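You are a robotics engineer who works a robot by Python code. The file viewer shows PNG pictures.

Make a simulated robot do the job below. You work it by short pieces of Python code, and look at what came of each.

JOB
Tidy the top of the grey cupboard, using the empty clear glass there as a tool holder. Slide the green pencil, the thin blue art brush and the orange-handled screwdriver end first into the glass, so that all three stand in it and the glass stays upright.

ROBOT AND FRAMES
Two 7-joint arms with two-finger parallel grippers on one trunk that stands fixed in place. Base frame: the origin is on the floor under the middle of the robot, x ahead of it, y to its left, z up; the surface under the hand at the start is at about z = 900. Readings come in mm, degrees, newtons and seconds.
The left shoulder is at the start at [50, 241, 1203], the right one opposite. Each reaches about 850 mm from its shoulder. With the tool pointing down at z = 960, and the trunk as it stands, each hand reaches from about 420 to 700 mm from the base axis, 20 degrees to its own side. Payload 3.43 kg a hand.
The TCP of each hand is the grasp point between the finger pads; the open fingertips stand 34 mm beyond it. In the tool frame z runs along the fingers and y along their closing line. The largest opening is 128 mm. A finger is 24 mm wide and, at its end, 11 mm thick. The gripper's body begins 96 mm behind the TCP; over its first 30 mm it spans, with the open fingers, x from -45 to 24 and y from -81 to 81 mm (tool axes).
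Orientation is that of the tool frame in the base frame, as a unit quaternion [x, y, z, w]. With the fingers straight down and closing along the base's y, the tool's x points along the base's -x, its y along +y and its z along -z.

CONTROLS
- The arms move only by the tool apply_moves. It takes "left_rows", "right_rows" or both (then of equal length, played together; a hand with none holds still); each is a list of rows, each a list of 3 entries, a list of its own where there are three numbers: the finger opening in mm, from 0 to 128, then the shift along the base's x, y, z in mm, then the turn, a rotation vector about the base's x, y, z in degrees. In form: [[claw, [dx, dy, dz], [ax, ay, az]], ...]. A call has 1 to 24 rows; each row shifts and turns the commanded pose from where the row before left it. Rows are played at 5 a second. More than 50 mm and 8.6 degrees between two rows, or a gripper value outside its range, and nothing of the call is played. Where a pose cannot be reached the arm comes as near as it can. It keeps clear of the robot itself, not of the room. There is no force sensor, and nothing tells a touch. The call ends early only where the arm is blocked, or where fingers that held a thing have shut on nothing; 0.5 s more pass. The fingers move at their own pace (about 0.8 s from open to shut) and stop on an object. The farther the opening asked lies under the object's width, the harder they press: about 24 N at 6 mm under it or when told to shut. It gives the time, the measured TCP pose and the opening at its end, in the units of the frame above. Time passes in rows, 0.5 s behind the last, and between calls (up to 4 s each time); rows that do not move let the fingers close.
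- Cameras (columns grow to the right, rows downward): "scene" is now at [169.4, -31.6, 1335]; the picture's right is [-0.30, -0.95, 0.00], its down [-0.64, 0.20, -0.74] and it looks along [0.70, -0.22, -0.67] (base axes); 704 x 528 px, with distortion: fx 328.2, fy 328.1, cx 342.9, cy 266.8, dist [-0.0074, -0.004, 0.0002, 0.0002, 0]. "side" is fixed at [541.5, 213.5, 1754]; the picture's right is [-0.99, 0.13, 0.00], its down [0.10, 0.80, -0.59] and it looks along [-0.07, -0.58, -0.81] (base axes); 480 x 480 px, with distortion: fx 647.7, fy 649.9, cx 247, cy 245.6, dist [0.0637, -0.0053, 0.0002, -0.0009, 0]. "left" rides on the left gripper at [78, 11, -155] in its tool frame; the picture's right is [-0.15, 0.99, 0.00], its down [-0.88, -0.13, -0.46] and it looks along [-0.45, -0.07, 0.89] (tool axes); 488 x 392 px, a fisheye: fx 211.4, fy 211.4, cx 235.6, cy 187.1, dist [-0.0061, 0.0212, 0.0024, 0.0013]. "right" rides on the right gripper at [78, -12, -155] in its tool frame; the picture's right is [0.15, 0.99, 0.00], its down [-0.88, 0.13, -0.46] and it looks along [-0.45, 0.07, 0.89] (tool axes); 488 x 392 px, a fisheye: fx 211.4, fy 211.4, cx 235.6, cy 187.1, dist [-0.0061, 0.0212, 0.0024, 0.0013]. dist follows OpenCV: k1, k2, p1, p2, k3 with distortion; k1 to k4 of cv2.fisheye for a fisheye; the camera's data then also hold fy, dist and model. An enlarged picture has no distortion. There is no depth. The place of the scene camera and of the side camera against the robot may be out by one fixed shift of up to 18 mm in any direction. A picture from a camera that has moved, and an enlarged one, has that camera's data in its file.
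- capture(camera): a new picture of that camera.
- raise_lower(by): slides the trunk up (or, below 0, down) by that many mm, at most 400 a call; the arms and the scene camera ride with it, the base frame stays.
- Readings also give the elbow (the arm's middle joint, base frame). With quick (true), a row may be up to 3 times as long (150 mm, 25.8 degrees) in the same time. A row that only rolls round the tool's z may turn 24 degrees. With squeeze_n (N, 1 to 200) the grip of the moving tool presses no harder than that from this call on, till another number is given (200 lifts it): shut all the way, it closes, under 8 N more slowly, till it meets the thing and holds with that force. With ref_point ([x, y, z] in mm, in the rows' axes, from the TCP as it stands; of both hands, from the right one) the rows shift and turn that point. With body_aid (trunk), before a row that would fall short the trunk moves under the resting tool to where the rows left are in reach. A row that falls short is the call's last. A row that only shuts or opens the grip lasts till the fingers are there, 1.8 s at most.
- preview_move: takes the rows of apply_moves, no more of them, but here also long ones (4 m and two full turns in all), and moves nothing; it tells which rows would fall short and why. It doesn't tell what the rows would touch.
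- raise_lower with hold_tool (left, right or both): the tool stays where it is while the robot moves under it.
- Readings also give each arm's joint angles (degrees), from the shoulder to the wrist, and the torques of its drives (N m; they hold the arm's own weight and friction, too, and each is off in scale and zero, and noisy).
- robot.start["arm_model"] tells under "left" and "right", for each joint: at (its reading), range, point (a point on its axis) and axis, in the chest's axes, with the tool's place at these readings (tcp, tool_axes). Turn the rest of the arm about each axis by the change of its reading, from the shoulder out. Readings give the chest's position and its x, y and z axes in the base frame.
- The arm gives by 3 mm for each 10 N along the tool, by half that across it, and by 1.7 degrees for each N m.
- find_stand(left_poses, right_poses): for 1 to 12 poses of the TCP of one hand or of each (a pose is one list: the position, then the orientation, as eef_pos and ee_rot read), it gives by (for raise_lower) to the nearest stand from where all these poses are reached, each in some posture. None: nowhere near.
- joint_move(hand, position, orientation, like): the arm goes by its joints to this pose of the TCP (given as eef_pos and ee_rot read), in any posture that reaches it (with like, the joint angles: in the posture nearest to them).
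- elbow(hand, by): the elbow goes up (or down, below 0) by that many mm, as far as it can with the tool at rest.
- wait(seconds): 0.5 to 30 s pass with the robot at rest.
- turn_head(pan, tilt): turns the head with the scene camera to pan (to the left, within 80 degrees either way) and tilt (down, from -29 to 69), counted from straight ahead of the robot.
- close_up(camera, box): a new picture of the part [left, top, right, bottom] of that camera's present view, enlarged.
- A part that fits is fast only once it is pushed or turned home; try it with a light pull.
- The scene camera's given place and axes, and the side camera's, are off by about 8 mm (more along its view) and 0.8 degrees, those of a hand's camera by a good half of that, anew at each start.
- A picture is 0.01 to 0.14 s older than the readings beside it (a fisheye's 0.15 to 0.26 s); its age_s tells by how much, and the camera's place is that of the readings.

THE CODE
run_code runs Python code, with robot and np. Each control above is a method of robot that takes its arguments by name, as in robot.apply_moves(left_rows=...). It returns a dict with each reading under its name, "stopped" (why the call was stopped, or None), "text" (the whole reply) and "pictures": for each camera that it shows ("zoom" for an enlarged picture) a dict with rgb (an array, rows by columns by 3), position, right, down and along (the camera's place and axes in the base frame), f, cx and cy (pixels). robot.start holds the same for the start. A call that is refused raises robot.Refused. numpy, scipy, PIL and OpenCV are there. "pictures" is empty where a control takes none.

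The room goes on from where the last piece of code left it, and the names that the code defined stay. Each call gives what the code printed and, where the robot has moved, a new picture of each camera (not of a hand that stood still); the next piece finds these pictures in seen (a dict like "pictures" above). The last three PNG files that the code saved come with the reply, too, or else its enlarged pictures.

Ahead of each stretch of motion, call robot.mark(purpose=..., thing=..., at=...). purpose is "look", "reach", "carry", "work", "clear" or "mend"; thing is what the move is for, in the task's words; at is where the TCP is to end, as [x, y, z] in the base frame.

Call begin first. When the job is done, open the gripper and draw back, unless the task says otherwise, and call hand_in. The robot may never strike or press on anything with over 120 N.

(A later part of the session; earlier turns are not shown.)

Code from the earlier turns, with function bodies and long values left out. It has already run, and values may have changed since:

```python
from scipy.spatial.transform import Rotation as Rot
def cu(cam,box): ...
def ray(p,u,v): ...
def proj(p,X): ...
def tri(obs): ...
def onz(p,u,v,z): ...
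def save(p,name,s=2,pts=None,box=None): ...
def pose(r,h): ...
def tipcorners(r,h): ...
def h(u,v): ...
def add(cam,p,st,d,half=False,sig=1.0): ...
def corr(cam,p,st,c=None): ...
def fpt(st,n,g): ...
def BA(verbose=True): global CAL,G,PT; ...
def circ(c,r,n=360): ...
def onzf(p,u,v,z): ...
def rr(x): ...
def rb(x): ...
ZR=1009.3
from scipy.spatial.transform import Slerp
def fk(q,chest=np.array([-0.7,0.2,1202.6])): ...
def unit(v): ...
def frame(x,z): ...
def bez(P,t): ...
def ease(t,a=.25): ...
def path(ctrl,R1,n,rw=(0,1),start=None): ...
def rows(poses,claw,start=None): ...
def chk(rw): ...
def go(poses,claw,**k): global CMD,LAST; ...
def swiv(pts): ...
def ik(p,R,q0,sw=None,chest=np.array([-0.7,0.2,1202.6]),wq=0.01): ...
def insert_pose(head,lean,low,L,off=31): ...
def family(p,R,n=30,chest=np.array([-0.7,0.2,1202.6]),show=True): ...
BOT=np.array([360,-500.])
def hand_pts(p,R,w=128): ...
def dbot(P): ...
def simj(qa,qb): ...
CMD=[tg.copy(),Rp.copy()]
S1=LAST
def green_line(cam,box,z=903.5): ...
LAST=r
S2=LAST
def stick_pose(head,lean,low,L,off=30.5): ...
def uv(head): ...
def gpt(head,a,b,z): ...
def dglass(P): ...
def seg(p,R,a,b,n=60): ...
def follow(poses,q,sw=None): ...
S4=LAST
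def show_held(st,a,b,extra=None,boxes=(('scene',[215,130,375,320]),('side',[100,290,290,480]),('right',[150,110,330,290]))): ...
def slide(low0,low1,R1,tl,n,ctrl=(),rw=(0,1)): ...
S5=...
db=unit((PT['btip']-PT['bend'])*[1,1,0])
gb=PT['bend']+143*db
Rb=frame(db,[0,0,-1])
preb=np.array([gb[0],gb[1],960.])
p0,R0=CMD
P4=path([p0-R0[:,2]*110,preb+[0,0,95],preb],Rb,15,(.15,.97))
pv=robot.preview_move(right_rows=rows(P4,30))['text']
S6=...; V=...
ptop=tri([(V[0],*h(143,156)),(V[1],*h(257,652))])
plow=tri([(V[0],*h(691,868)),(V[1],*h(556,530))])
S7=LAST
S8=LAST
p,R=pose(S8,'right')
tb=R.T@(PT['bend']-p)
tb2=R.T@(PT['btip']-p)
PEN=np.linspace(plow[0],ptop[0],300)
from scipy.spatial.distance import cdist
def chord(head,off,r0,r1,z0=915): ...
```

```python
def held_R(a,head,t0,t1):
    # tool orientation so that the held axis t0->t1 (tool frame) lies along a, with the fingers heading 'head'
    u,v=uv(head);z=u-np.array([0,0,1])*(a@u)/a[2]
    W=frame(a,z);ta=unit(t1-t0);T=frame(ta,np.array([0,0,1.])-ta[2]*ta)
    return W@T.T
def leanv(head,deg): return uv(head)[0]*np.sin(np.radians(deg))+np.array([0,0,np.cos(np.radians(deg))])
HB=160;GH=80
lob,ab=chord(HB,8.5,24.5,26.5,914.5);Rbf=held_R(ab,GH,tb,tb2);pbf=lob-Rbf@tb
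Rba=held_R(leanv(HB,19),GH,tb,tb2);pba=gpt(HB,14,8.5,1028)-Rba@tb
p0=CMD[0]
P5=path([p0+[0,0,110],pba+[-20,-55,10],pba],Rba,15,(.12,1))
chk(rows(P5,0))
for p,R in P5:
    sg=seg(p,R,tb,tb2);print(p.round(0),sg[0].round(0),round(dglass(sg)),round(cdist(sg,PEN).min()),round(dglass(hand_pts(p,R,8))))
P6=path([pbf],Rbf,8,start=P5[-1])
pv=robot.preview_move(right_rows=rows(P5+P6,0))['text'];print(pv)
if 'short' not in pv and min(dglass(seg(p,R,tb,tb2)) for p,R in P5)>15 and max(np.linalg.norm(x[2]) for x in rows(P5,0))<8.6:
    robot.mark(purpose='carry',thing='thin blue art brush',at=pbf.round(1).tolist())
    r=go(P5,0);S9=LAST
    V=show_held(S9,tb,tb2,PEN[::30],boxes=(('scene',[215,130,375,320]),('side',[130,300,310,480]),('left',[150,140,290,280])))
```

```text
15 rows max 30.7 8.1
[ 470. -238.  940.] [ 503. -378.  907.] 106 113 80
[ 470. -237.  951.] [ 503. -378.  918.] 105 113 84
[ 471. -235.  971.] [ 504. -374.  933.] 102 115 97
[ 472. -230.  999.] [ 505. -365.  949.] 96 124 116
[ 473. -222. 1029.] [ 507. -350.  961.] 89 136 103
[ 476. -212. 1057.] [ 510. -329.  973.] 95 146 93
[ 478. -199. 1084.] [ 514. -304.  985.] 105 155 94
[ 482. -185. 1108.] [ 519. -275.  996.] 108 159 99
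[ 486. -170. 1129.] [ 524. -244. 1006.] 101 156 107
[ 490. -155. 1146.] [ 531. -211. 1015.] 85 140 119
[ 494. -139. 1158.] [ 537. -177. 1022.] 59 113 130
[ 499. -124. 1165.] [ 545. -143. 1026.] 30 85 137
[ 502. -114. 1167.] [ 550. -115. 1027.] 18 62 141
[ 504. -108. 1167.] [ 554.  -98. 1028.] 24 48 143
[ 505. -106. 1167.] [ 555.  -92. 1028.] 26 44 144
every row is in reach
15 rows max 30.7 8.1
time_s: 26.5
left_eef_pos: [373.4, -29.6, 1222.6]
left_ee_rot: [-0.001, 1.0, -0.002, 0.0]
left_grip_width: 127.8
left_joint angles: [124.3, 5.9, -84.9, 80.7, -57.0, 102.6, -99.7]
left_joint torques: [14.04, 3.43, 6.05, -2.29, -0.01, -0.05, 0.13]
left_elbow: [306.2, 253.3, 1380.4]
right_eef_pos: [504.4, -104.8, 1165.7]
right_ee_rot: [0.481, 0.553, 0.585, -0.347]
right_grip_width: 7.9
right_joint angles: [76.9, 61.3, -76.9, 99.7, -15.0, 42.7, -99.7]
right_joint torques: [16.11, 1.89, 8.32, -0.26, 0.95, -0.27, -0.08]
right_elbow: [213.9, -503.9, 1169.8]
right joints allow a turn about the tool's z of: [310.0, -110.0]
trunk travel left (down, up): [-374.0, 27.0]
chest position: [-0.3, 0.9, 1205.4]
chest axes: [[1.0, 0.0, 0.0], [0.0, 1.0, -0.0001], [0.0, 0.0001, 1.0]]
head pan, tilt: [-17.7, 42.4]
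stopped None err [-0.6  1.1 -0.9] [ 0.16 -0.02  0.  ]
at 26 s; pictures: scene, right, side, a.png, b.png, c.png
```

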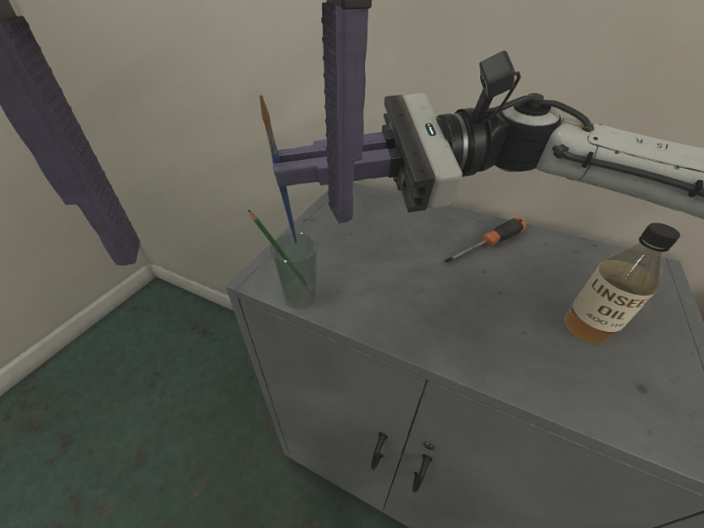

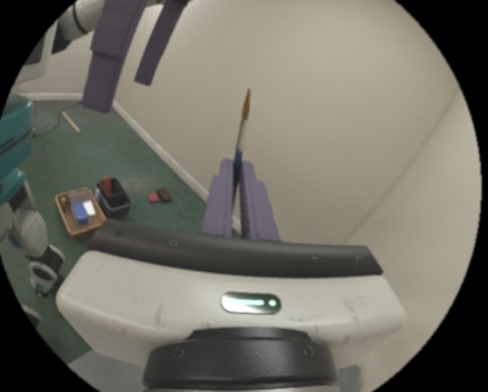

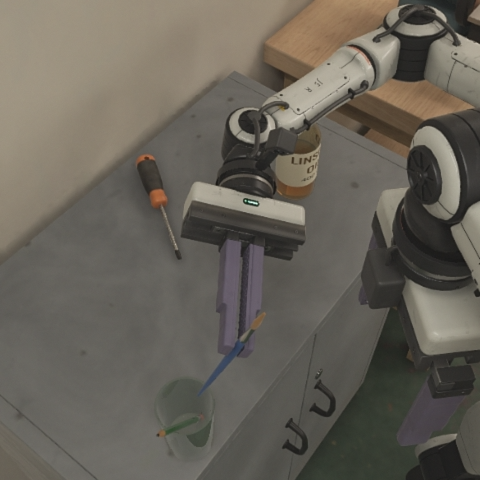

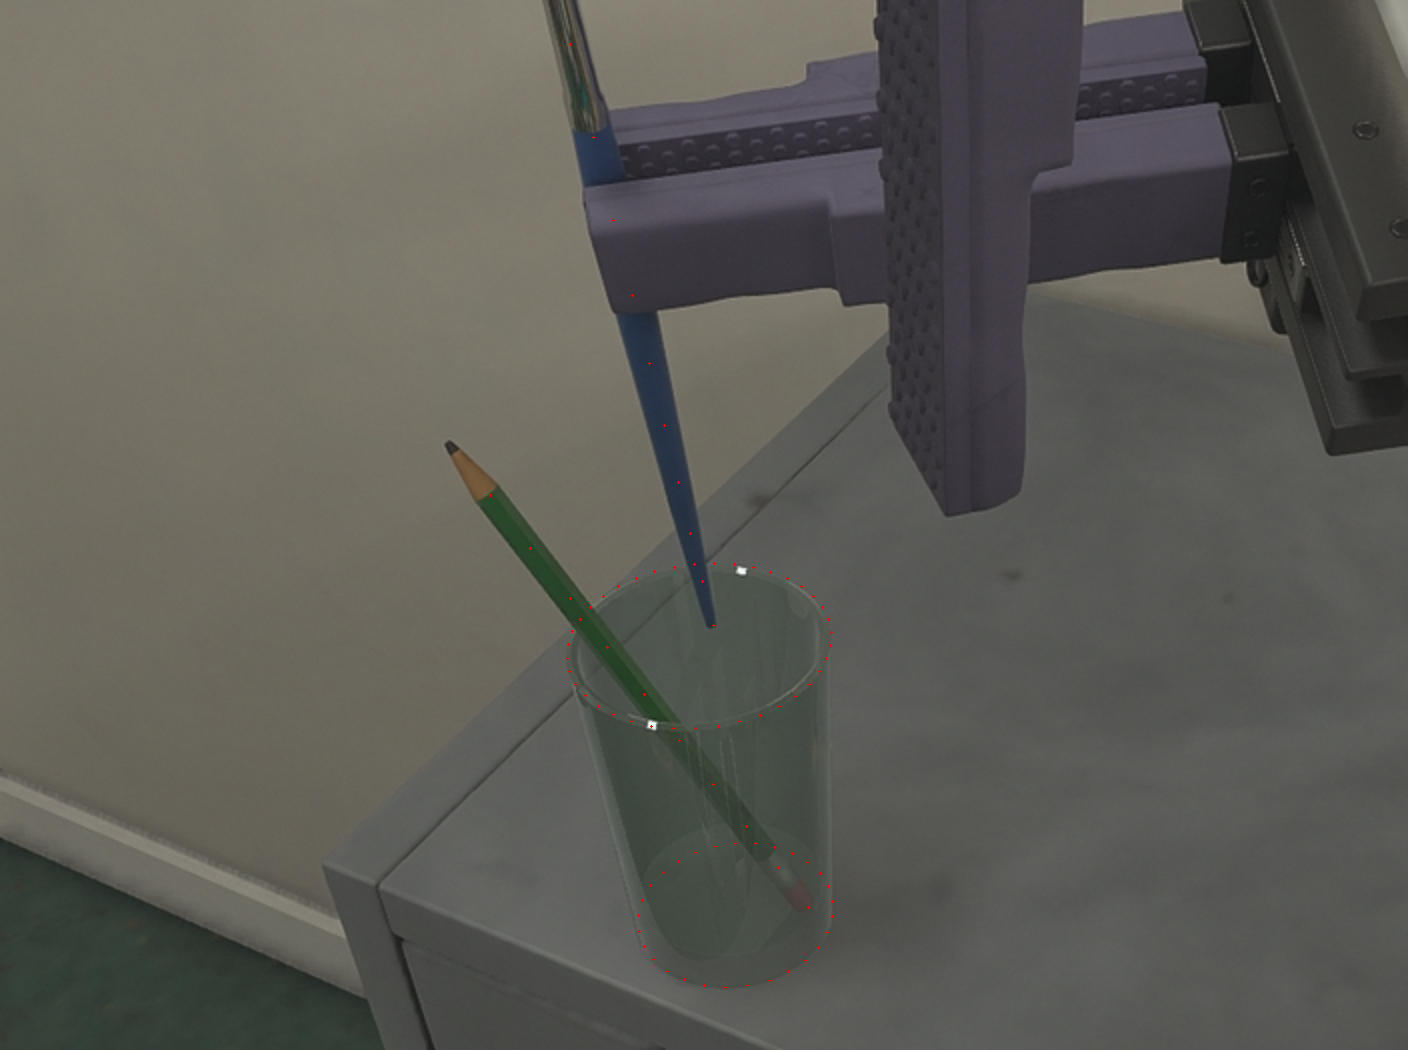

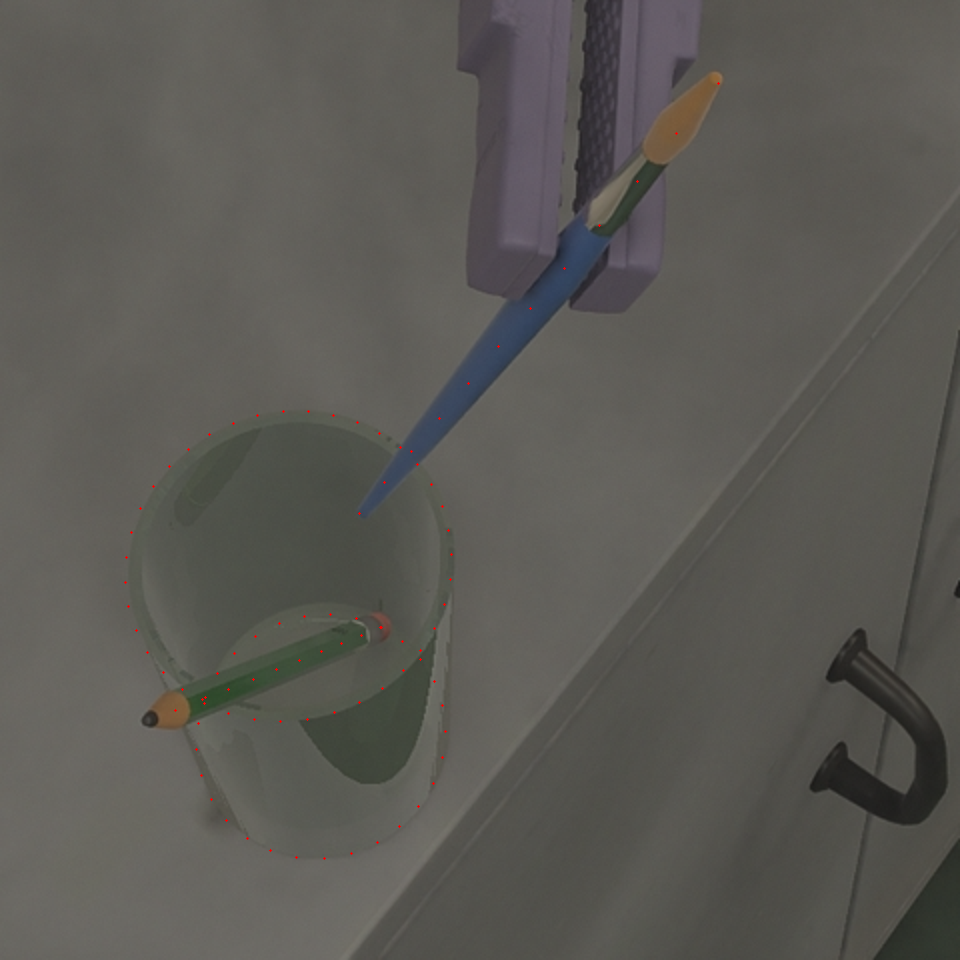

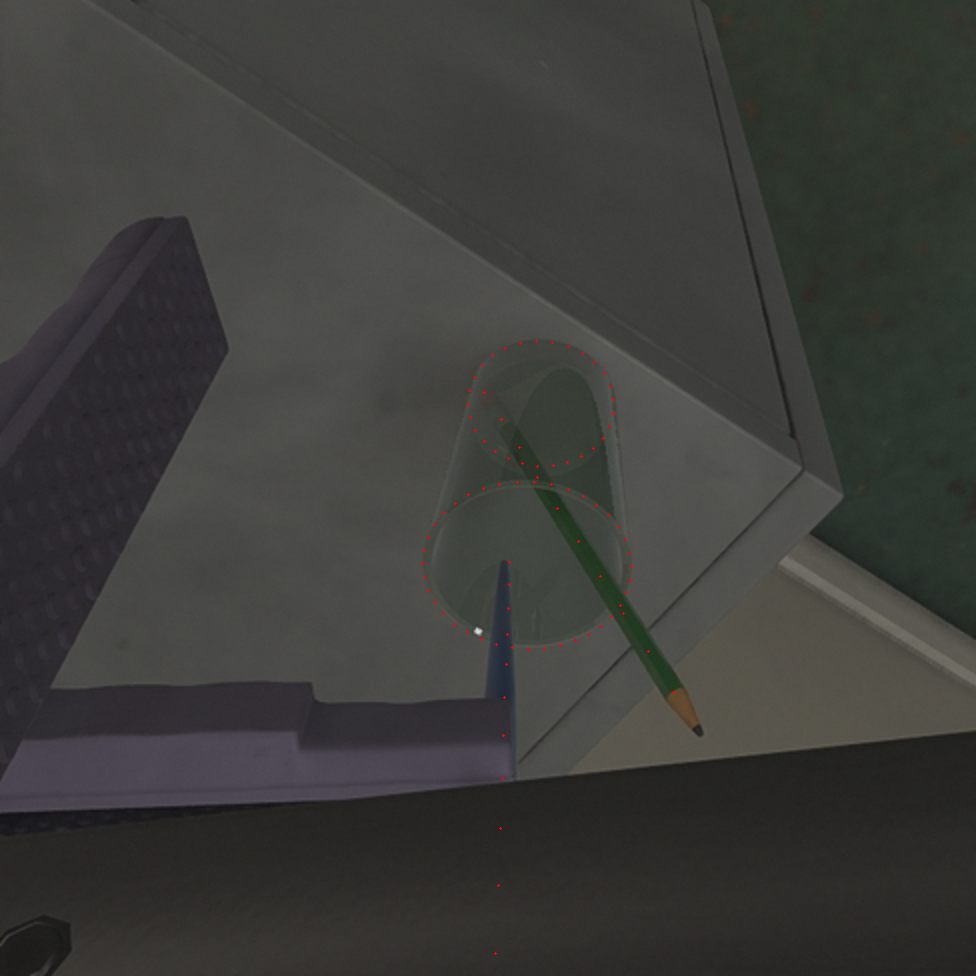

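```python
BP=np.concatenate([circ([*BOT,z],r,36) for z,r in((1092,17),(1075,17),(1060,22),(1045,30),(1030,36),(1000,36),(970,36),(940,36))])
def arm_bot(q):
    pts=fk(q)[2];A=np.r_[np.linspace(pts[1],pts[3],30),np.linspace(pts[3],pts[5],30)]
    return cdist(A,BP).min()
qn=np.array(S9['right_joint angles']);print(swiv(fk(qn)[2]),arm_bot(qn),[swiv(fk(np.array(s['right_joint angles']))[2]).round() for s in(S1,S2,S4,S5,S6,S7)])
for gh in (55,65,80,95):
    R=held_R(ab,gh,tb,tb2);p=lob-R@tb
    for sw in (65,80,95,110):
        q,e=ik(p,R,qn,sw);print(gh,sw,q.round(0),fk(q)[2][3].round(0),fk(q)[2][5].round(0),round(arm_bot(q)))
    q,e=follow(path([p],R,8),qn);print('  min-norm',swiv(fk(q)[2]).round(),round(arm_bot(q)))
```

```text
84.26939194302133 103.09211287661296 [np.float64(107.0), np.float64(107.0), np.float64(90.0), np.float64(95.0), np.float64(105.0), np.float64(106.0)]
55 65 [  19.   51.  -38.  110.  -20.   16. -132.] [ 132. -475. 1016.] [ 375. -298. 1013.] 120
55 80 [  33.   59.  -57.  110.   25.   17. -172.] [ 155. -497. 1061.] [ 375. -298. 1013.] 104
55 95 [  34.   59.  -57.  110.   26.   17. -172.] [ 155. -497. 1062.] [ 375. -298. 1013.] 104
55 110 [  34.   59.  -58.  110.   26.   17. -172.] [ 156. -498. 1064.] [ 376. -299. 1013.] 103
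  min-norm 70.0 113
65 65 [  27.   51.  -38.  104.  -37.   31. -112.] [ 155. -476. 1029.] [ 414. -323. 1036.] 89
65 80 [  42.   59.  -60.  104.   -7.   26. -135.] [ 173. -498. 1080.] [ 414. -323. 1036.] 80
65 95 [  65.   62.  -89.  104.   25.   28. -161.] [ 196. -506. 1133.] [ 414. -323. 1036.] 82
65 110 [  78.   61. -106.  103.   39.   32. -172.] [ 210. -504. 1163.] [ 414. -323. 1036.] 81
  min-norm 81.0 80
80 65 [  43.   49.  -45.   89.  -41.   53. -105.] [ 205. -465. 1054.] [ 480. -343. 1071.] 67
80 80 [  56.   55.  -66.   89.  -23.   48. -117.] [ 216. -483. 1102.] [ 480. -343. 1071.] 66
80 95 [  74.   57.  -92.   89.   -2.   45. -131.] [ 230. -489. 1151.] [ 480. -343. 1071.] 65
80 110 [  92.   54. -117.   89.   18.   47. -146.] [ 246. -481. 1200.] [ 480. -343. 1071.] 81
  min-norm 86.0 63
95 65 [  58.   41.  -53.   71.  -42.   75. -105.] [ 263. -433. 1085.] [ 549. -341. 1103.] 76
95 80 [  69.   45.  -73.   71.  -27.   70. -112.] [ 268. -447. 1124.] [ 549. -341. 1103.] 71
95 95 [  81.   46.  -94.   71.  -12.   67. -121.] [ 276. -451. 1165.] [ 549. -341. 1103.] 84
95 110 [  93.   44. -114.   71.    4.   66. -131.] [ 285. -443. 1206.] [ 549. -341. 1103.] 109
  min-norm 86.0 74
at 26 s; pictures: none, as the robot has not moved
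```

```python
GH=63;Rbf=held_R(ab,GH,tb,tb2)
P6=slide(CMD[0]+CMD[1]@tb,lob+[.4,-.8,.6],Rbf,tb,9)
for p,R in P6:
    sg=seg(p,R,tb,tb2,200);print(round(dglass(sg),1),round(cdist(sg,PEN).min(),1),round(dglass(hand_pts(p,R,8))),end=' | ')
pv=robot.preview_move(right_rows=rows(P6,0))['text'];print(pv)
if 'short' not in pv:
    robot.mark(purpose='carry',thing='thin blue art brush',at=P6[-1][0].round(1).tolist())
    r=go(P6,0);S10=LAST
    V=show_held(S10,tb,tb2,PEN[::30],boxes=(('scene',[205,175,395,317]),('side',[130,320,290,480]),('left',[180,175,270,265])))
```

```text
23.8 41.5 140 | 21.2 35.1 128 | 20.4 26.1 110 | 19.0 18.7 92 | 17.0 15.5 73 | 14.2 14.2 55 | 8.5 12.4 38 | 4.6 10.9 26 | 3.2 10.3 23 | every row is in reach
9 rows max 18.5 2.8
time_s: 28.6
left_eef_pos: [373.4, -29.8, 1222.6]
left_ee_rot: [-0.001, 1.0, -0.002, 0.0]
left_grip_width: 127.8
left_joint angles: [124.5, 5.8, -84.8, 80.4, -56.9, 102.9, -99.8]
left_joint torques: [13.62, 3.27, 6.01, -2.57, -0.04, -0.11, 0.11]
left_elbow: [305.5, 251.8, 1380.3]
right_eef_pos: [515.3, -109.9, 1042.7]
right_ee_rot: [0.495, 0.481, 0.688, -0.225]
right_grip_width: 7.9
right_joint angles: [40.6, 59.5, -59.9, 105.2, -1.3, 23.8, -141.9]
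right_joint torques: [14.6, 4.69, 6.78, 1.36, 0.4, 0.38, 0.02]
right_elbow: [171.7, -500.9, 1078.5]
right joints allow a turn about the tool's z of: [360.0, -80.0]
trunk travel left (down, up): [-374.0, 27.0]
chest position: [-0.3, -0.7, 1204.0]
chest axes: [[1.0, 0.0, 0.0], [0.0, 1.0, 0.0001], [0.0, -0.0001, 1.0]]
head pan, tilt: [-17.7, 42.4]
stopped None err [0.7 0.2 0.5] [ 0.21  0.09 -0.22]
at 29 s; pictures: scene, right, side, a.png, b.png, c.png
```

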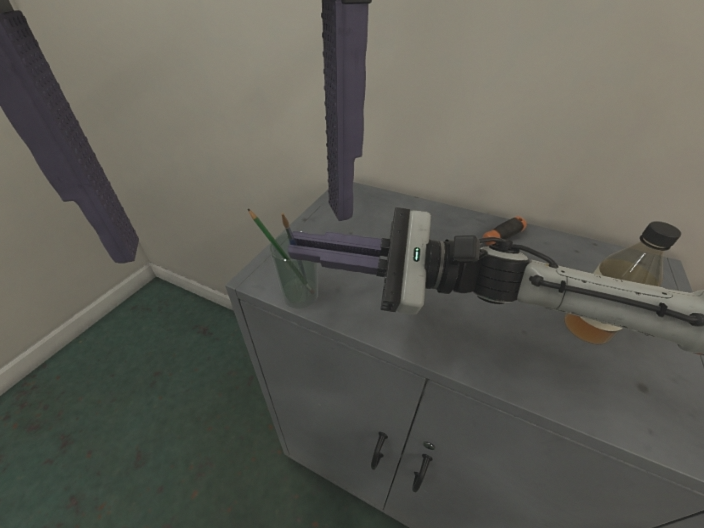

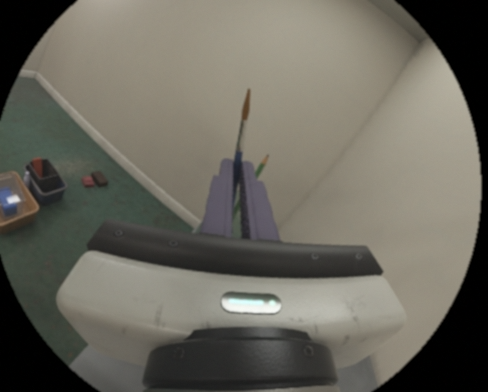

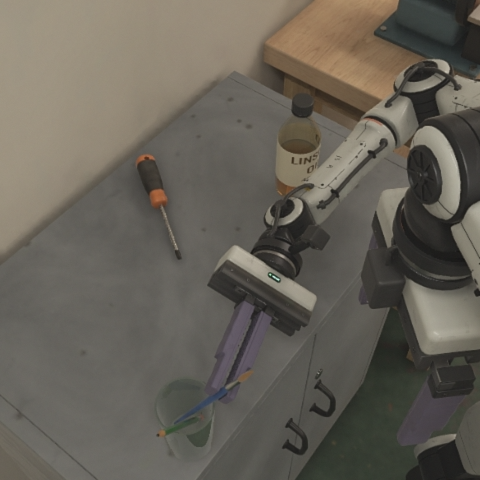

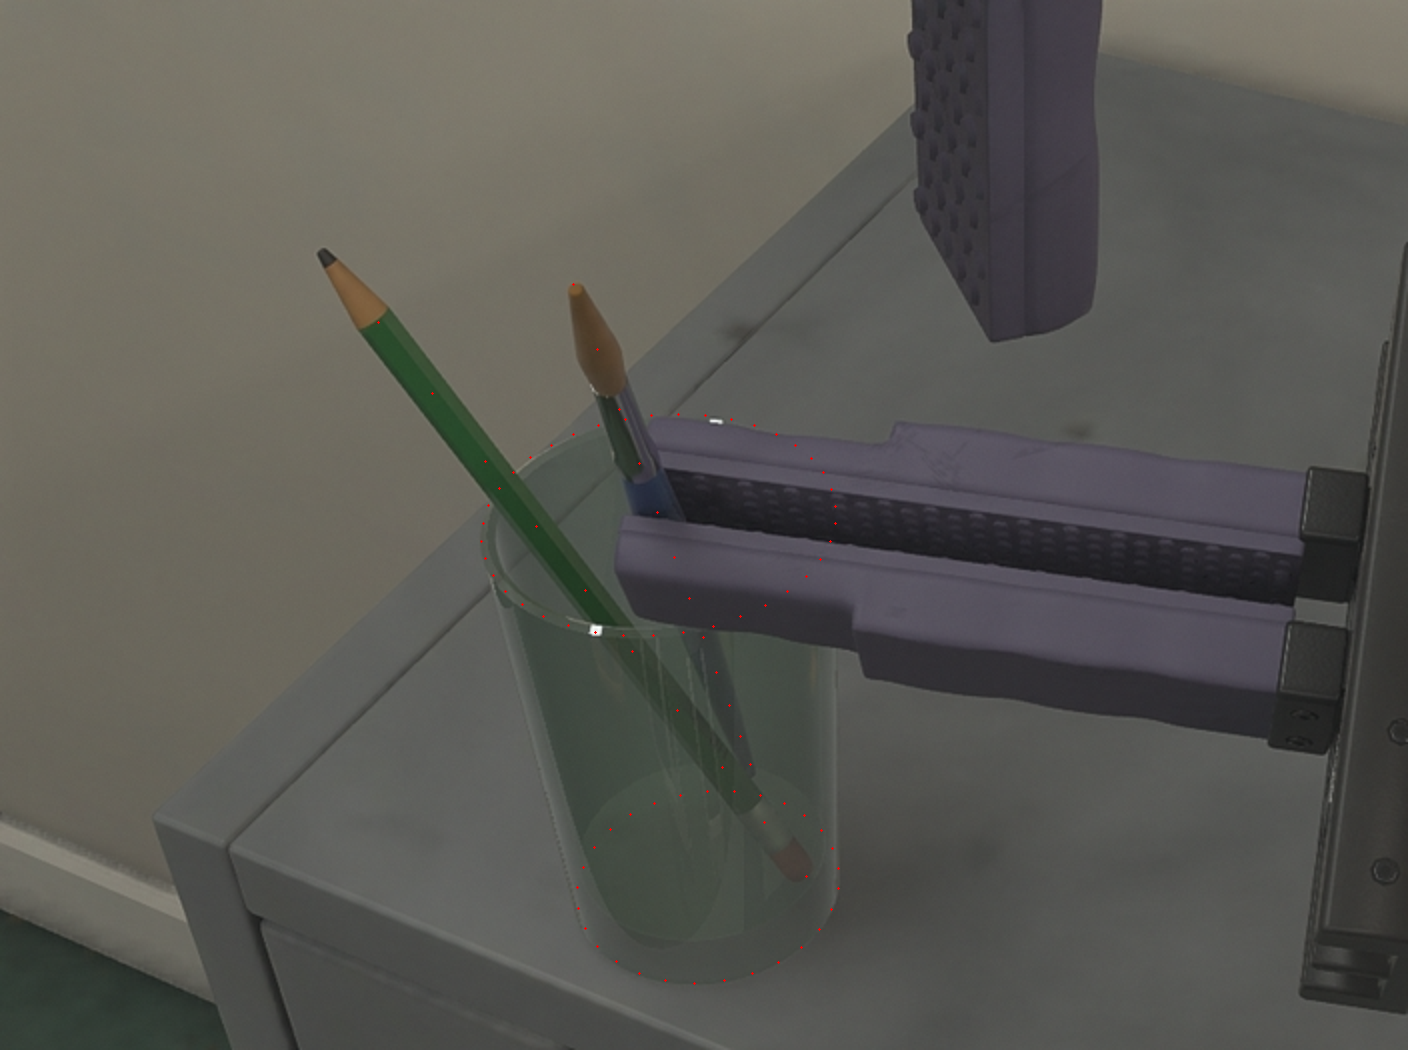

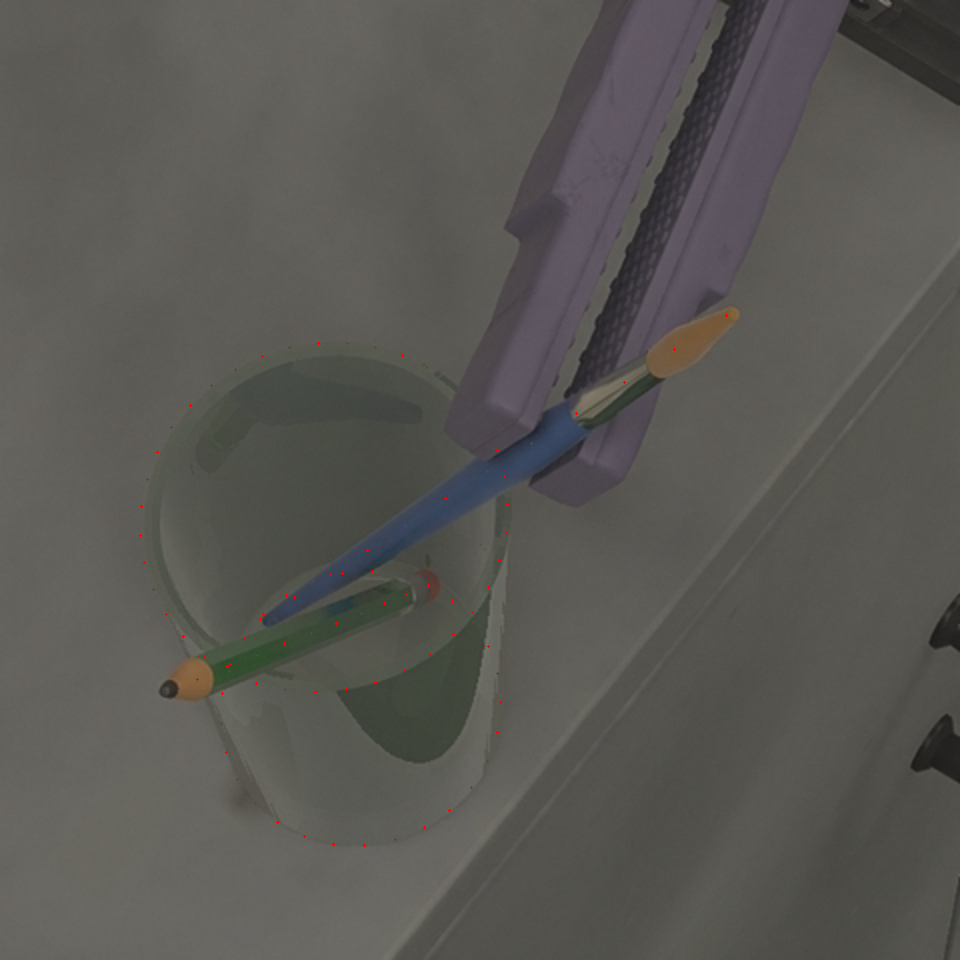

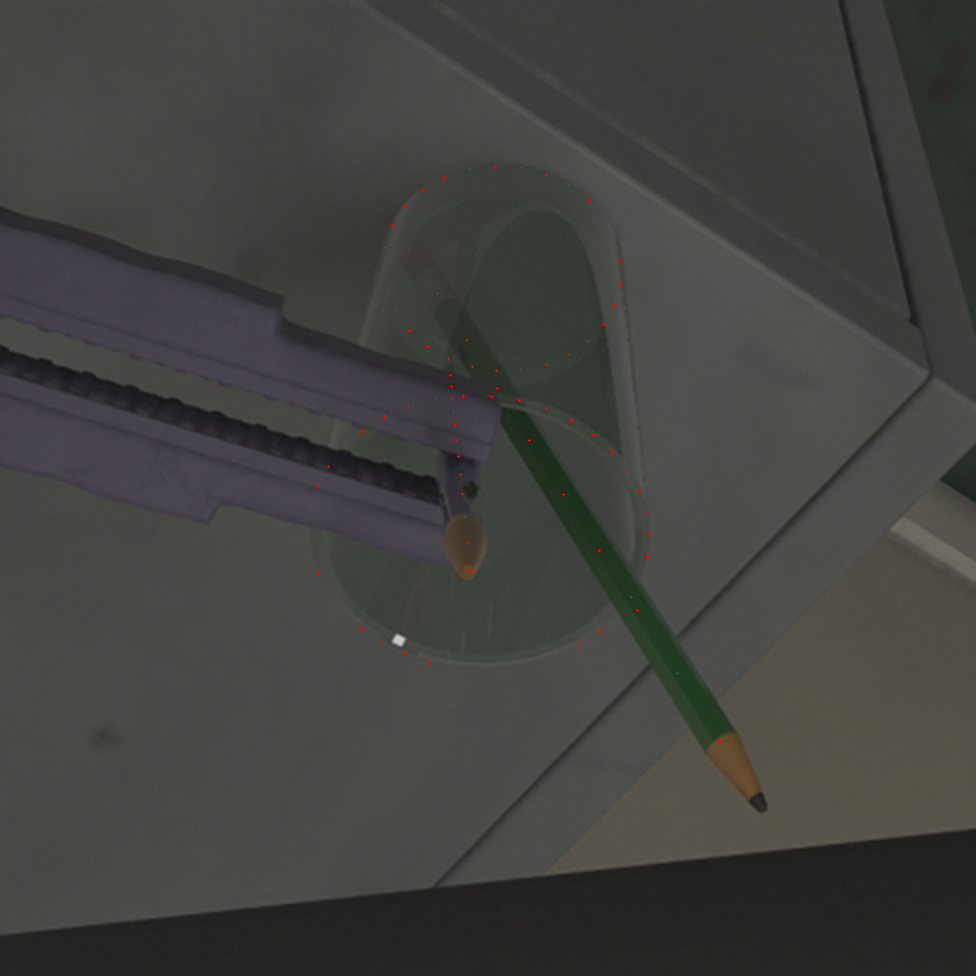

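```python
Y=cu('side',[115,140,195,220]);Yc=corr('side',Y,None)
ad=unit(PT['dsh']-PT['dtip']);print(ad)
ed=unit(np.cross([0,0,1],ad));print(ed)
X=np.array([PT['dtip']+L*ad+w*ed for L in range(110,221,10) for w in(-15,0,15)])
save(Y,'a.png',2,proj(Yc,X))
nw=np.array([0.7085,-0.7057,0]);W0=np.array([425,-810,0])
def hand_pts(p,R,w=128):
    L=[[x,s*(w/2+t),z] for x in(-12,12) for s in(-1,1) for z,t in ((34,0),(34,12),(17,12),(0,17),(-25,17),(-50,17),(-75,17))]
    L+=[[x,y,z] for x in(-45,24) for y in(-81,-40,0,40,81) for z in(-96,-126)]
    L+=[[x,y,z] for x in(-65,105) for y in(-35,12) for z in(-140,-190)]
    return p+np.array(L)@R.T
def sd_grasp(L,beta,gam,t=7):
    dn=np.cross(ed,ad);dn*=-np.sign(dn[2])
    z=np.cos(np.radians(beta))*dn+np.sin(np.radians(beta))*ed
    z=np.cos(np.radians(gam))*z+np.sin(np.radians(gam))*ad
    R=frame(ad,z);return PT['dtip']+L*ad-(34-t)*z,R
for L,b,g in((162,8,0),(162,8,5),(162,5,8),(165,10,3)):
    p,R=sd_grasp(L,b,g);H=hand_pts(p,R,50)
    print(L,b,g,p.round(0),'wall',((H-W0)@nw).max().round(0),'low',H[:,2].min().round(1))
    for sw in(70,90,110):
        q,e=ik(p,R,np.array([90,50,-100,40,-80,80,70.]),sw);print('   ',sw,q.round(0),round(e,1),round(arm_bot(q)))
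print(Rot.from_matrix(R@CMD[1].T).as_rotvec(degrees=True),Rot.from_matrix(R@CMD[1].T).magnitude()*57.3)
```

```text
[ 0.21482362 -0.97513645  0.05440335]
[ 0.97658273  0.21514223 -0.        ]
162 8 0 [ 596. -528.  940.] wall 12.0 low 901.1
    70 [  76.   47.  -62.   41. -110.   86.   68.] 0.0 71
    90 [ 86.  49. -88.  41. -91.  79.  70.] 0.0 91
    110 [  96.   48. -114.   41.  -72.   72.   69.] 0.0 109
162 8 5 [ 595. -526.  940.] wall -2.0 low 900.1
    70 [  73.   49.  -60.   50. -115.   86.   74.] 0.0 65
    90 [ 85.  51. -88.  50. -97.  77.  77.] 0.0 89
    110 [  98.   50. -116.   50.  -79.   69.   76.] 0.0 111
162 5 8 [ 596. -524.  940.] wall -5.0 low 901.4
    70 [  74.   47.  -61.   49. -119.   88.   76.] 0.0 67
    90 [  86.   49.  -88.   49. -101.   80.   78.] 0.0 90
    110 [  97.   47. -115.   49.  -83.   72.   79.] 0.0 113
165 10 3 [ 595. -530.  940.] wall 3.0 low 899.4
    70 [  73.   50.  -59.   49. -112.   84.   73.] 0.0 65
    90 [ 85.  53. -88.  49. -94.  76.  74.] 0.0 88
    110 [  98.   51. -116.   49.  -76.   67.   74.] 0.0 109
[  52.02995604  105.38209197 -111.64238314] 162.1122901576622
at 29 s; pictures: a.png
```

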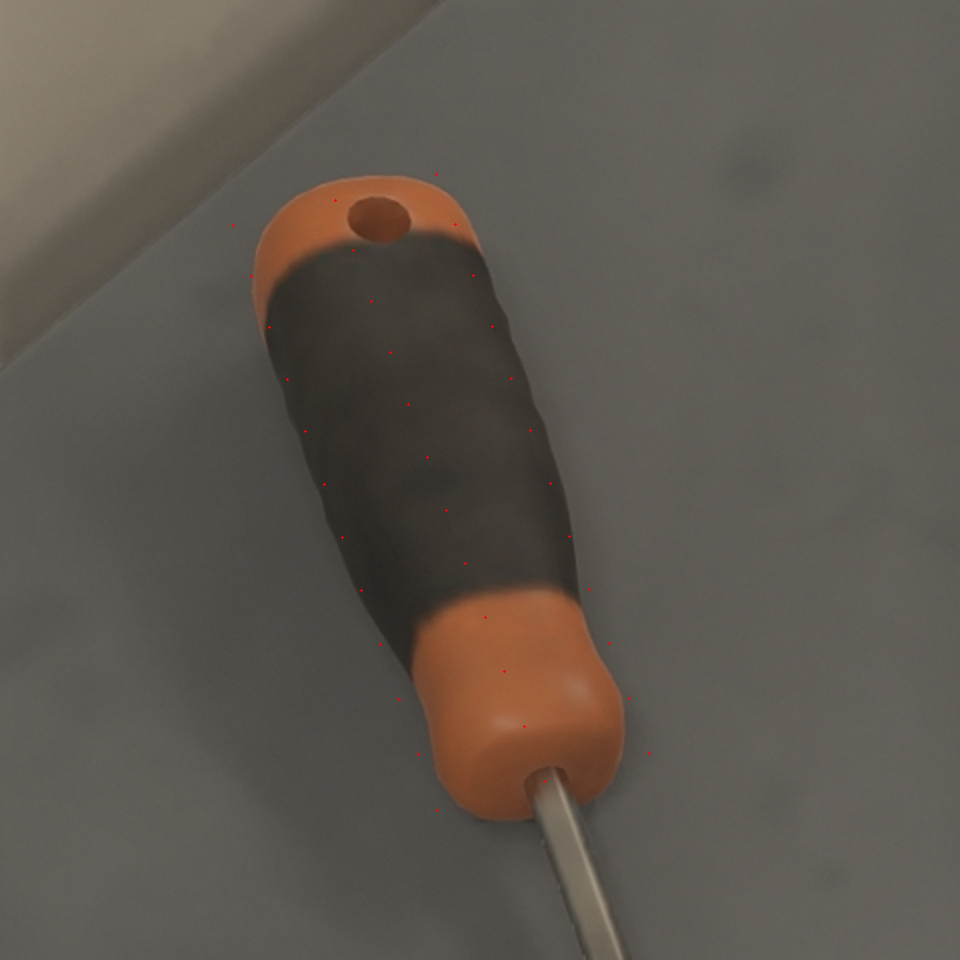

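```python
pl,Rl=pose(S10,'left');LH=np.r_[hand_pts(pl,Rl,128),pl+np.array([[x,y,z] for x in(-100,-60) for y in(-25,25) for z in(-110,-160)])@Rl.T]
def arm_left(q):
    p,R,pts=fk(q);A=np.r_[np.linspace(pts[3],pts[5],30),np.linspace(pts[5],p-R[:,2]*130,10)]
    return min(cdist(A,LH).min()-42,cdist(hand_pts(p,R,33),LH).min())
ps,Rs=sd_grasp(168,4,9,6.5);H=hand_pts(ps,Rs,50);print(ps,((H-W0)@nw).max(),H[:,2].min())
qs,e=ik(ps,Rs,np.array([90,50,-100,40,-80,80,70.]),100);print(qs.round(0),e,arm_bot(qs))
ts=Rs.T@(PT['dtip']-ps);ts2=Rs.T@(PT['dtip']+215*ad-ps);print(ts,ts2)
for hs in(-25,-40,-55):
    lo,a=chord(hs,8,24,22)
    for gh in(15,30,45,60):
        R=held_R(a,gh,ts,ts2);p=lo-R@ts;pu=p+a*122
        qu,e1=ik(pu,R,np.array([90,50,-90,90,-90,20,10.]),95);q,e2=ik(p,R,qu,95)
        print(hs,gh,'up',qu.round(0),round(e1,1),round(arm_left(qu)),'down',q.round(0),round(e2,1),round(arm_bot(q)),fk(q)[2][5].round(0),hand_pts(p,R,33)[:,2].min().round(0))
```

```text
[ 597.92061568 -529.27145251  940.93854388] -0.9984580839002454 902.6860761095405
[  91.   47. -101.   46.  -93.   76.   78.] 0.001013410738056455 102.92484121284828
[-165.93164122    0.            1.21900987] [46.42135201  0.         34.85241986]
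-25 15 up [  99.   46.  -96.  114. -163.   55.  100.] 0.0 31 down [ 129.   11. -147.  120. -164.   65.  157.] 39.6 328 [ 363. -120. 1144.] 1027.0
-25 30 up [  88.   54.  -86.  110. -164.   31.   94.] 0.5 96 down [  29.   37.  -34.  117. -164.   36.   51.] 4.3 144 [ 386. -224. 1099.] 1012.0
-25 45 up [ 94.  57. -98. 100. -67.  -6.   1.] 0.0 115 down [ 75.  57. -96. 107. -67. -18. -12.] 0.0 95 [ 420. -277. 1071.] 996.0
-25 60 up [ 87.  53. -95.  83.  26.  29. -93.] 0.0 153 down [  70.   54.  -92.   90.   39.   30. -118.] 0.0 70 [ 472. -320. 1041.] 978.0
-40 15 up [  76.   50.  -70.  117. -164.   57.   88.] 14.7 54 down [   9.  -22.    3.  121. -164.   50.  -15.] 22.2 279 [ 359. -189. 1082.] 1012.0
-40 30 up [  59.   54.  -56.  113. -164.   30.   81.] 1.7 93 down [  19.   32.  -26.  117. -164.   29.   46.] 3.9 167 [ 379. -235. 1072.] 996.0
-40 45 up [ 88.  60. -97. 102. -91. -14.  23.] 0.0 120 down [ 69.  58. -94. 105. -85. -25.   4.] 0.0 91 [ 416. -286. 1041.] 978.0
-40 60 up [  82.   55.  -94.   84.   36.   36. -104.] 0.0 157 down [  66.   53.  -90.   87.   44.   39. -124.] 0.0 66 [ 470. -327. 1010.] 957.0
-55 15 up [  33.   26.  -17.  122. -164.   56.   45.] 22.3 80 down [   5.  -16.   -1.  121. -164.   40.   -5.] 11.6 278 [ 349. -188. 1064.] 996.0
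-55 30 up [ 89.  63. -99. 116. -31. -31. -38.] 0.0 90 down [ 71.  56. -99. 116. -50. -44. -33.] 0.0 107 [ 370. -239. 1041.] 978.0
-55 45 up [ 82.  64. -95. 103. -98. -24.  27.] 0.0 126 down [ 64.  57. -92. 102. -96. -34.  12.] 0.0 87 [ 412. -293. 1010.] 957.0
-55 60 up [  78.   57.  -92.   84. -137.  -43.   66.] 0.0 161 down [  61.   52.  -89.   84. -134.  -47.   50.] 0.0 60 [ 467. -331.  981.] 935.0
at 29 s; pictures: none, as the robot has not moved
```

```python
p0,R0=CMD
BR=seg(p0,R0,tb,tb2,200)
pres=ps-Rs[:,2]*45
def simpath(P,q,w,held=None,obs=None):
    for p,R in P:
        q,e=ik(p,R,q);H=hand_pts(p,R,w)
        s=f"{p.round(0)} {q.round(0)} e{e:.1f} sw{swiv(fk(q)[2]):.0f} armbot{arm_bot(q):.0f} handbot{dbot(H):.0f} glass{dglass(H):.0f} sticks{cdist(H,obs).min():.0f} wall{((H-W0)@nw).max():.0f} low{H[:,2].min():.0f} left{arm_left(q):.0f}"
        if held is not None:
            sg=seg(p,R,*held,150);s+=f" | tip{sg[0].round(0)} g{dglass(sg):.1f} s{cdist(sg,obs).min():.1f}"
        print(s)
    return q
P7=path([p0-R0[:,2]*75+[0,0,22],[575,-300,1100],pres-Rs[:,2]*110,pres],Rs,24,(.06,1))
def ease2(t): return ease(t,.1)
sl=Slerp([0,1],Rot.from_matrix([R0,Rs]))
P7=[(p,sl(np.clip(ease2(np.clip(((i+1)/24-.05)/.92,0,1)),0,1)).as_matrix()) for i,(p,R) in enumerate(P7)]
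chk(rows(P7,30));simpath(P7,np.array(S10['right_joint angles']),30,obs=np.r_[BR,PEN])
print(robot.preview_move(right_rows=rows(P7,30))['text'])
```

```text
24 rows max 30.4 8.2
[ 514. -111. 1043.] [  41.   60.  -60.  105.   -1.   24. -141.] e0.0 sw81 armbot84 handbot192 glass23 sticks15 wall-304 low960 left122
[ 512. -115. 1044.] [  40.   61.  -59.  106.   -0.   23. -142.] e0.0 sw81 armbot85 handbot188 glass24 sticks14 wall-304 low961 left123
[ 510. -122. 1045.] [  36.   62.  -56.  110.    3.   18. -142.] e0.0 sw80 armbot92 handbot180 glass26 sticks12 wall-308 low965 left119
[ 508. -132. 1048.] [  29.   63.  -49.  115.    7.   10. -142.] e0.0 sw79 armbot105 handbot173 glass29 sticks15 wall-315 low971 left112
[ 508. -145. 1052.] [  21.   63.  -40.  120.    9.    1. -141.] e0.0 sw76 armbot118 handbot168 glass34 sticks23 wall-321 low982 left109
[ 509. -164. 1057.] [  15.   64.  -32.  125.   11.   -7. -137.] e0.0 sw74 armbot129 handbot163 glass42 sticks40 wall-320 low994 left113
[ 513. -186. 1062.] [  11.   64.  -26.  128.   12.  -14. -132.] e0.0 sw73 armbot137 handbot158 glass53 sticks62 wall-316 low1008 left117
[ 519. -210. 1067.] [   9.   66.  -22.  130.   15.  -22. -127.] e0.0 sw73 armbot142 handbot142 glass69 sticks87 wall-304 low1021 left113
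[ 526. -236. 1071.] [  10.   67.  -20.  131.   19.  -29. -123.] e0.0 sw73 armbot145 handbot124 glass90 sticks115 wall-290 low1034 left118
[ 534. -263. 1074.] [  12.   69.  -18.  131.   24.  -36. -120.] e0.0 sw74 armbot141 handbot107 glass114 sticks145 wall-267 low1041 left130
[ 542. -292. 1077.] [  16.   70.  -18.  129.   30.  -43. -117.] e0.0 sw74 armbot136 handbot91 glass142 sticks170 wall-240 low1047 left147
[ 550. -321. 1077.] [  20.   71.  -18.  127.   36.  -50. -116.] e0.0 sw72 armbot131 handbot77 glass171 sticks180 wall-214 low1045 left164
[ 557. -350. 1077.] [  25.   70.  -18.  123.   41.  -57. -116.] e0.0 sw70 armbot125 handbot64 glass199 sticks195 wall-188 low1042 left178
[ 564. -380. 1074.] [  30.   68.  -19.  119.   45.  -64. -116.] e0.0 sw67 armbot118 handbot53 glass212 sticks214 wall-164 low1037 left200
[ 571. -408. 1070.] [  35.   66.  -21.  113.   47.  -71. -116.] e0.0 sw64 armbot110 handbot46 glass227 sticks236 wall-142 low1030 left225
[ 576. -435. 1063.] [  40.   63.  -22.  107.   48.  -78. -115.] e0.0 sw61 armbot100 handbot42 glass243 sticks259 wall-123 low1022 left242
[ 580. -460. 1053.] [  45.   60.  -24.  100.   48.  -83. -115.] e0.0 sw58 armbot90 handbot42 glass260 sticks281 wall-106 low1011 left261
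[ 584. -481. 1041.] [  50.   57.  -26.   92.   47.  -88. -114.] e0.0 sw56 armbot80 handbot47 glass277 sticks304 wall-90 low999 left281
[ 587. -498. 1027.] [  54.   54.  -28.   84.   46.  -93. -113.] e0.0 sw53 armbot71 handbot55 glass292 sticks320 wall-74 low985 left303
[ 589. -509. 1013.] [  58.   50.  -30.   75.   44.  -96. -112.] e0.0 sw51 armbot65 handbot66 glass305 sticks330 wall-50 low972 left312
[ 591. -515. 1002.] [  63.   46.  -32.   65.   42.  -99. -111.] e0.0 sw49 armbot64 handbot80 glass310 sticks341 wall-31 low962 left312
[ 592. -519.  993.] [  67.   43.  -34.   56.   40. -101. -110.] e0.0 sw47 armbot68 handbot92 glass315 sticks350 wall-17 low954 left305
[ 593. -520.  987.] [  69.   41.  -34.   51.   39. -101. -110.] e0.0 sw46 armbot71 handbot98 glass317 sticks353 wall-11 low949 left299
[ 593. -521.  985.] [  69.   41.  -34.   51.   39. -101. -110.] e0.0 sw46 armbot71 handbot98 glass317 sticks353 wall-11 low947 left299
every row is in reach
at 29 s; pictures: scene, side
```

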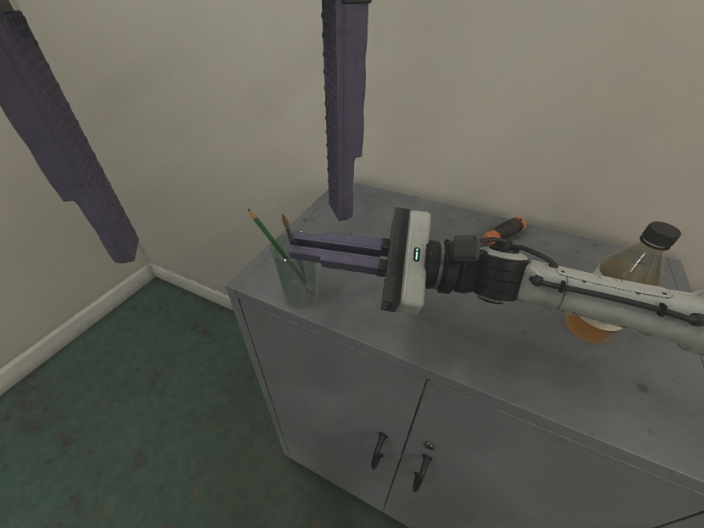

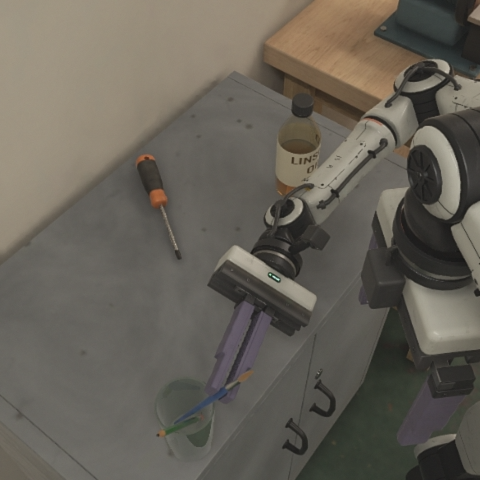

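```python
pres=ps-Rs[:,2]*85
P7=path([p0-R0[:,2]*85+[0,0,15],[620,-270,1110],pres+[18,35,75],pres],Rs,24)
P7=[(p,sl(np.clip(ease2(np.clip(((i+1)/24-.07)/.92,0,1)),0,1)).as_matrix()) for i,(p,R) in enumerate(P7)]
cl=np.r_[[26]*6,np.linspace(30,50,4),[50]*14]
chk(rows(P7,cl));simpath(P7,np.array(S10['right_joint angles']),26,obs=np.r_[BR,PEN])
for sw in(45,60,75,90,105):
    q=np.array(S10['right_joint angles']);o=[]
    for p,R in P7:
        q,e=ik(p,R,q,sw);o.append(round(arm_bot(q)))
    print(sw,o)
print(robot.preview_move(right_rows=rows(P7,cl))['text'])
```

```text
24 rows max 29.1 8.2
[ 514. -111. 1042.] [  41.   60.  -60.  105.   -1.   24. -142.] e0.0 sw81 armbot83 handbot192 glass23 sticks12 wall-304 low960 left122
[ 512. -116. 1043.] [  40.   61.  -60.  106.   -1.   24. -142.] e0.0 sw81 armbot83 handbot188 glass24 sticks13 wall-303 low961 left125
[ 510. -123. 1044.] [  38.   62.  -58.  108.    1.   22. -142.] e0.0 sw81 armbot86 handbot179 glass25 sticks13 wall-303 low963 left125
[ 508. -133. 1047.] [  32.   64.  -52.  113.    6.   15. -143.] e0.0 sw80 armbot96 handbot170 glass28 sticks17 wall-307 low968 left121
[ 509. -146. 1050.] [  25.   65.  -44.  117.   10.    7. -142.] e0.0 sw78 armbot108 handbot163 glass32 sticks25 wall-312 low977 left117
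[ 513. -164. 1055.] [  18.   65.  -36.  121.   12.   -1. -139.] e0.0 sw76 armbot118 handbot157 glass39 sticks40 wall-311 low988 left118
[ 520. -184. 1061.] [  15.   65.  -30.  124.   14.   -9. -135.] e0.0 sw75 armbot125 handbot152 glass48 sticks60 wall-306 low1002 left125
[ 530. -205. 1067.] [  14.   66.  -27.  126.   16.  -17. -131.] e0.0 sw74 armbot130 handbot148 glass63 sticks84 wall-296 low1017 left119
[ 540. -229. 1072.] [  16.   67.  -25.  127.   20.  -25. -127.] e0.0 sw73 armbot133 handbot137 glass83 sticks111 wall-281 low1030 left121
[ 551. -253. 1077.] [  19.   67.  -24.  127.   25.  -33. -124.] e0.0 sw73 armbot129 handbot123 glass106 sticks140 wall-265 low1043 left129
[ 562. -279. 1081.] [  23.   67.  -24.  125.   30.  -40. -122.] e0.0 sw71 armbot125 handbot110 glass133 sticks157 wall-237 low1049 left144
[ 572. -306. 1083.] [  27.   67.  -24.  123.   35.  -48. -121.] e0.0 sw70 armbot121 handbot99 glass161 sticks166 wall-210 low1053 left161
[ 581. -334. 1085.] [  32.   66.  -24.  120.   40.  -55. -120.] e0.0 sw67 armbot116 handbot88 glass184 sticks180 wall-184 low1052 left174
[ 588. -362. 1084.] [  37.   64.  -25.  116.   43.  -63. -119.] e0.0 sw65 armbot110 handbot78 glass199 sticks199 wall-160 low1049 left193
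[ 593. -390. 1082.] [  41.   63.  -25.  111.   45.  -70. -118.] e0.0 sw62 armbot105 handbot71 glass215 sticks222 wall-139 low1044 left217
[ 596. -417. 1078.] [  46.   61.  -26.  105.   47.  -76. -117.] e0.0 sw60 armbot99 handbot65 glass234 sticks246 wall-120 low1039 left232
[ 598. -443. 1072.] [  50.   59.  -27.   99.   47.  -82. -117.] e0.0 sw58 armbot93 handbot63 glass253 sticks270 wall-104 low1031 left249
[ 597. -466. 1063.] [  53.   57.  -28.   92.   47.  -88. -116.] e0.0 sw55 armbot88 handbot63 glass271 sticks294 wall-92 low1022 left268
[ 595. -485. 1053.] [  57.   54.  -30.   86.   47.  -93. -114.] e0.0 sw53 armbot83 handbot66 glass288 sticks312 wall-79 low1012 left288
[ 593. -498. 1044.] [  61.   51.  -31.   78.   45.  -97. -113.] e0.0 sw51 armbot79 handbot73 glass302 sticks324 wall-62 low1003 left303
[ 591. -506. 1036.] [  65.   48.  -33.   70.   44. -101. -111.] e0.0 sw50 armbot78 handbot82 glass313 sticks336 wall-44 low996 left307
[ 590. -510. 1029.] [  69.   45.  -35.   61.   42. -104. -110.] e0.0 sw48 armbot81 handbot91 glass319 sticks347 wall-29 low991 left304
[ 589. -512. 1025.] [  72.   42.  -36.   55.   41. -106. -109.] e0.0 sw47 armbot86 handbot97 glass323 sticks353 wall-21 low988 left298
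[ 588. -513. 1024.] [  73.   42.  -36.   53.   41. -106. -109.] e0.0 sw46 armbot87 handbot98 glass324 sticks355 wall-19 low986 left297
45 [115, 114, 116, 122, 130, 135, 138, 139, 139, 137, 132, 124, 113, 103, 93, 85, 79, 75, 72, 71, 73, 79, 85, 86]
60 [99, 98, 101, 109, 118, 125, 130, 133, 134, 133, 127, 119, 112, 106, 102, 99, 97, 95, 93, 92, 93, 96, 100, 101]
75 [86, 85, 88, 98, 109, 118, 125, 130, 133, 129, 125, 123, 121, 120, 121, 122, 123, 123, 122, 121, 120, 121, 122, 122]
90 [83, 83, 86, 95, 106, 116, 124, 128, 129, 130, 131, 132, 135, 138, 142, 145, 148, 150, 150, 149, 148, 147, 146, 145]
105 [85, 85, 86, 94, 106, 116, 123, 128, 132, 136, 140, 144, 149, 154, 159, 164, 168, 171, 172, 172, 172, 170, 168, 167]
every row is in reach
at 29 s; pictures: scene, side
```

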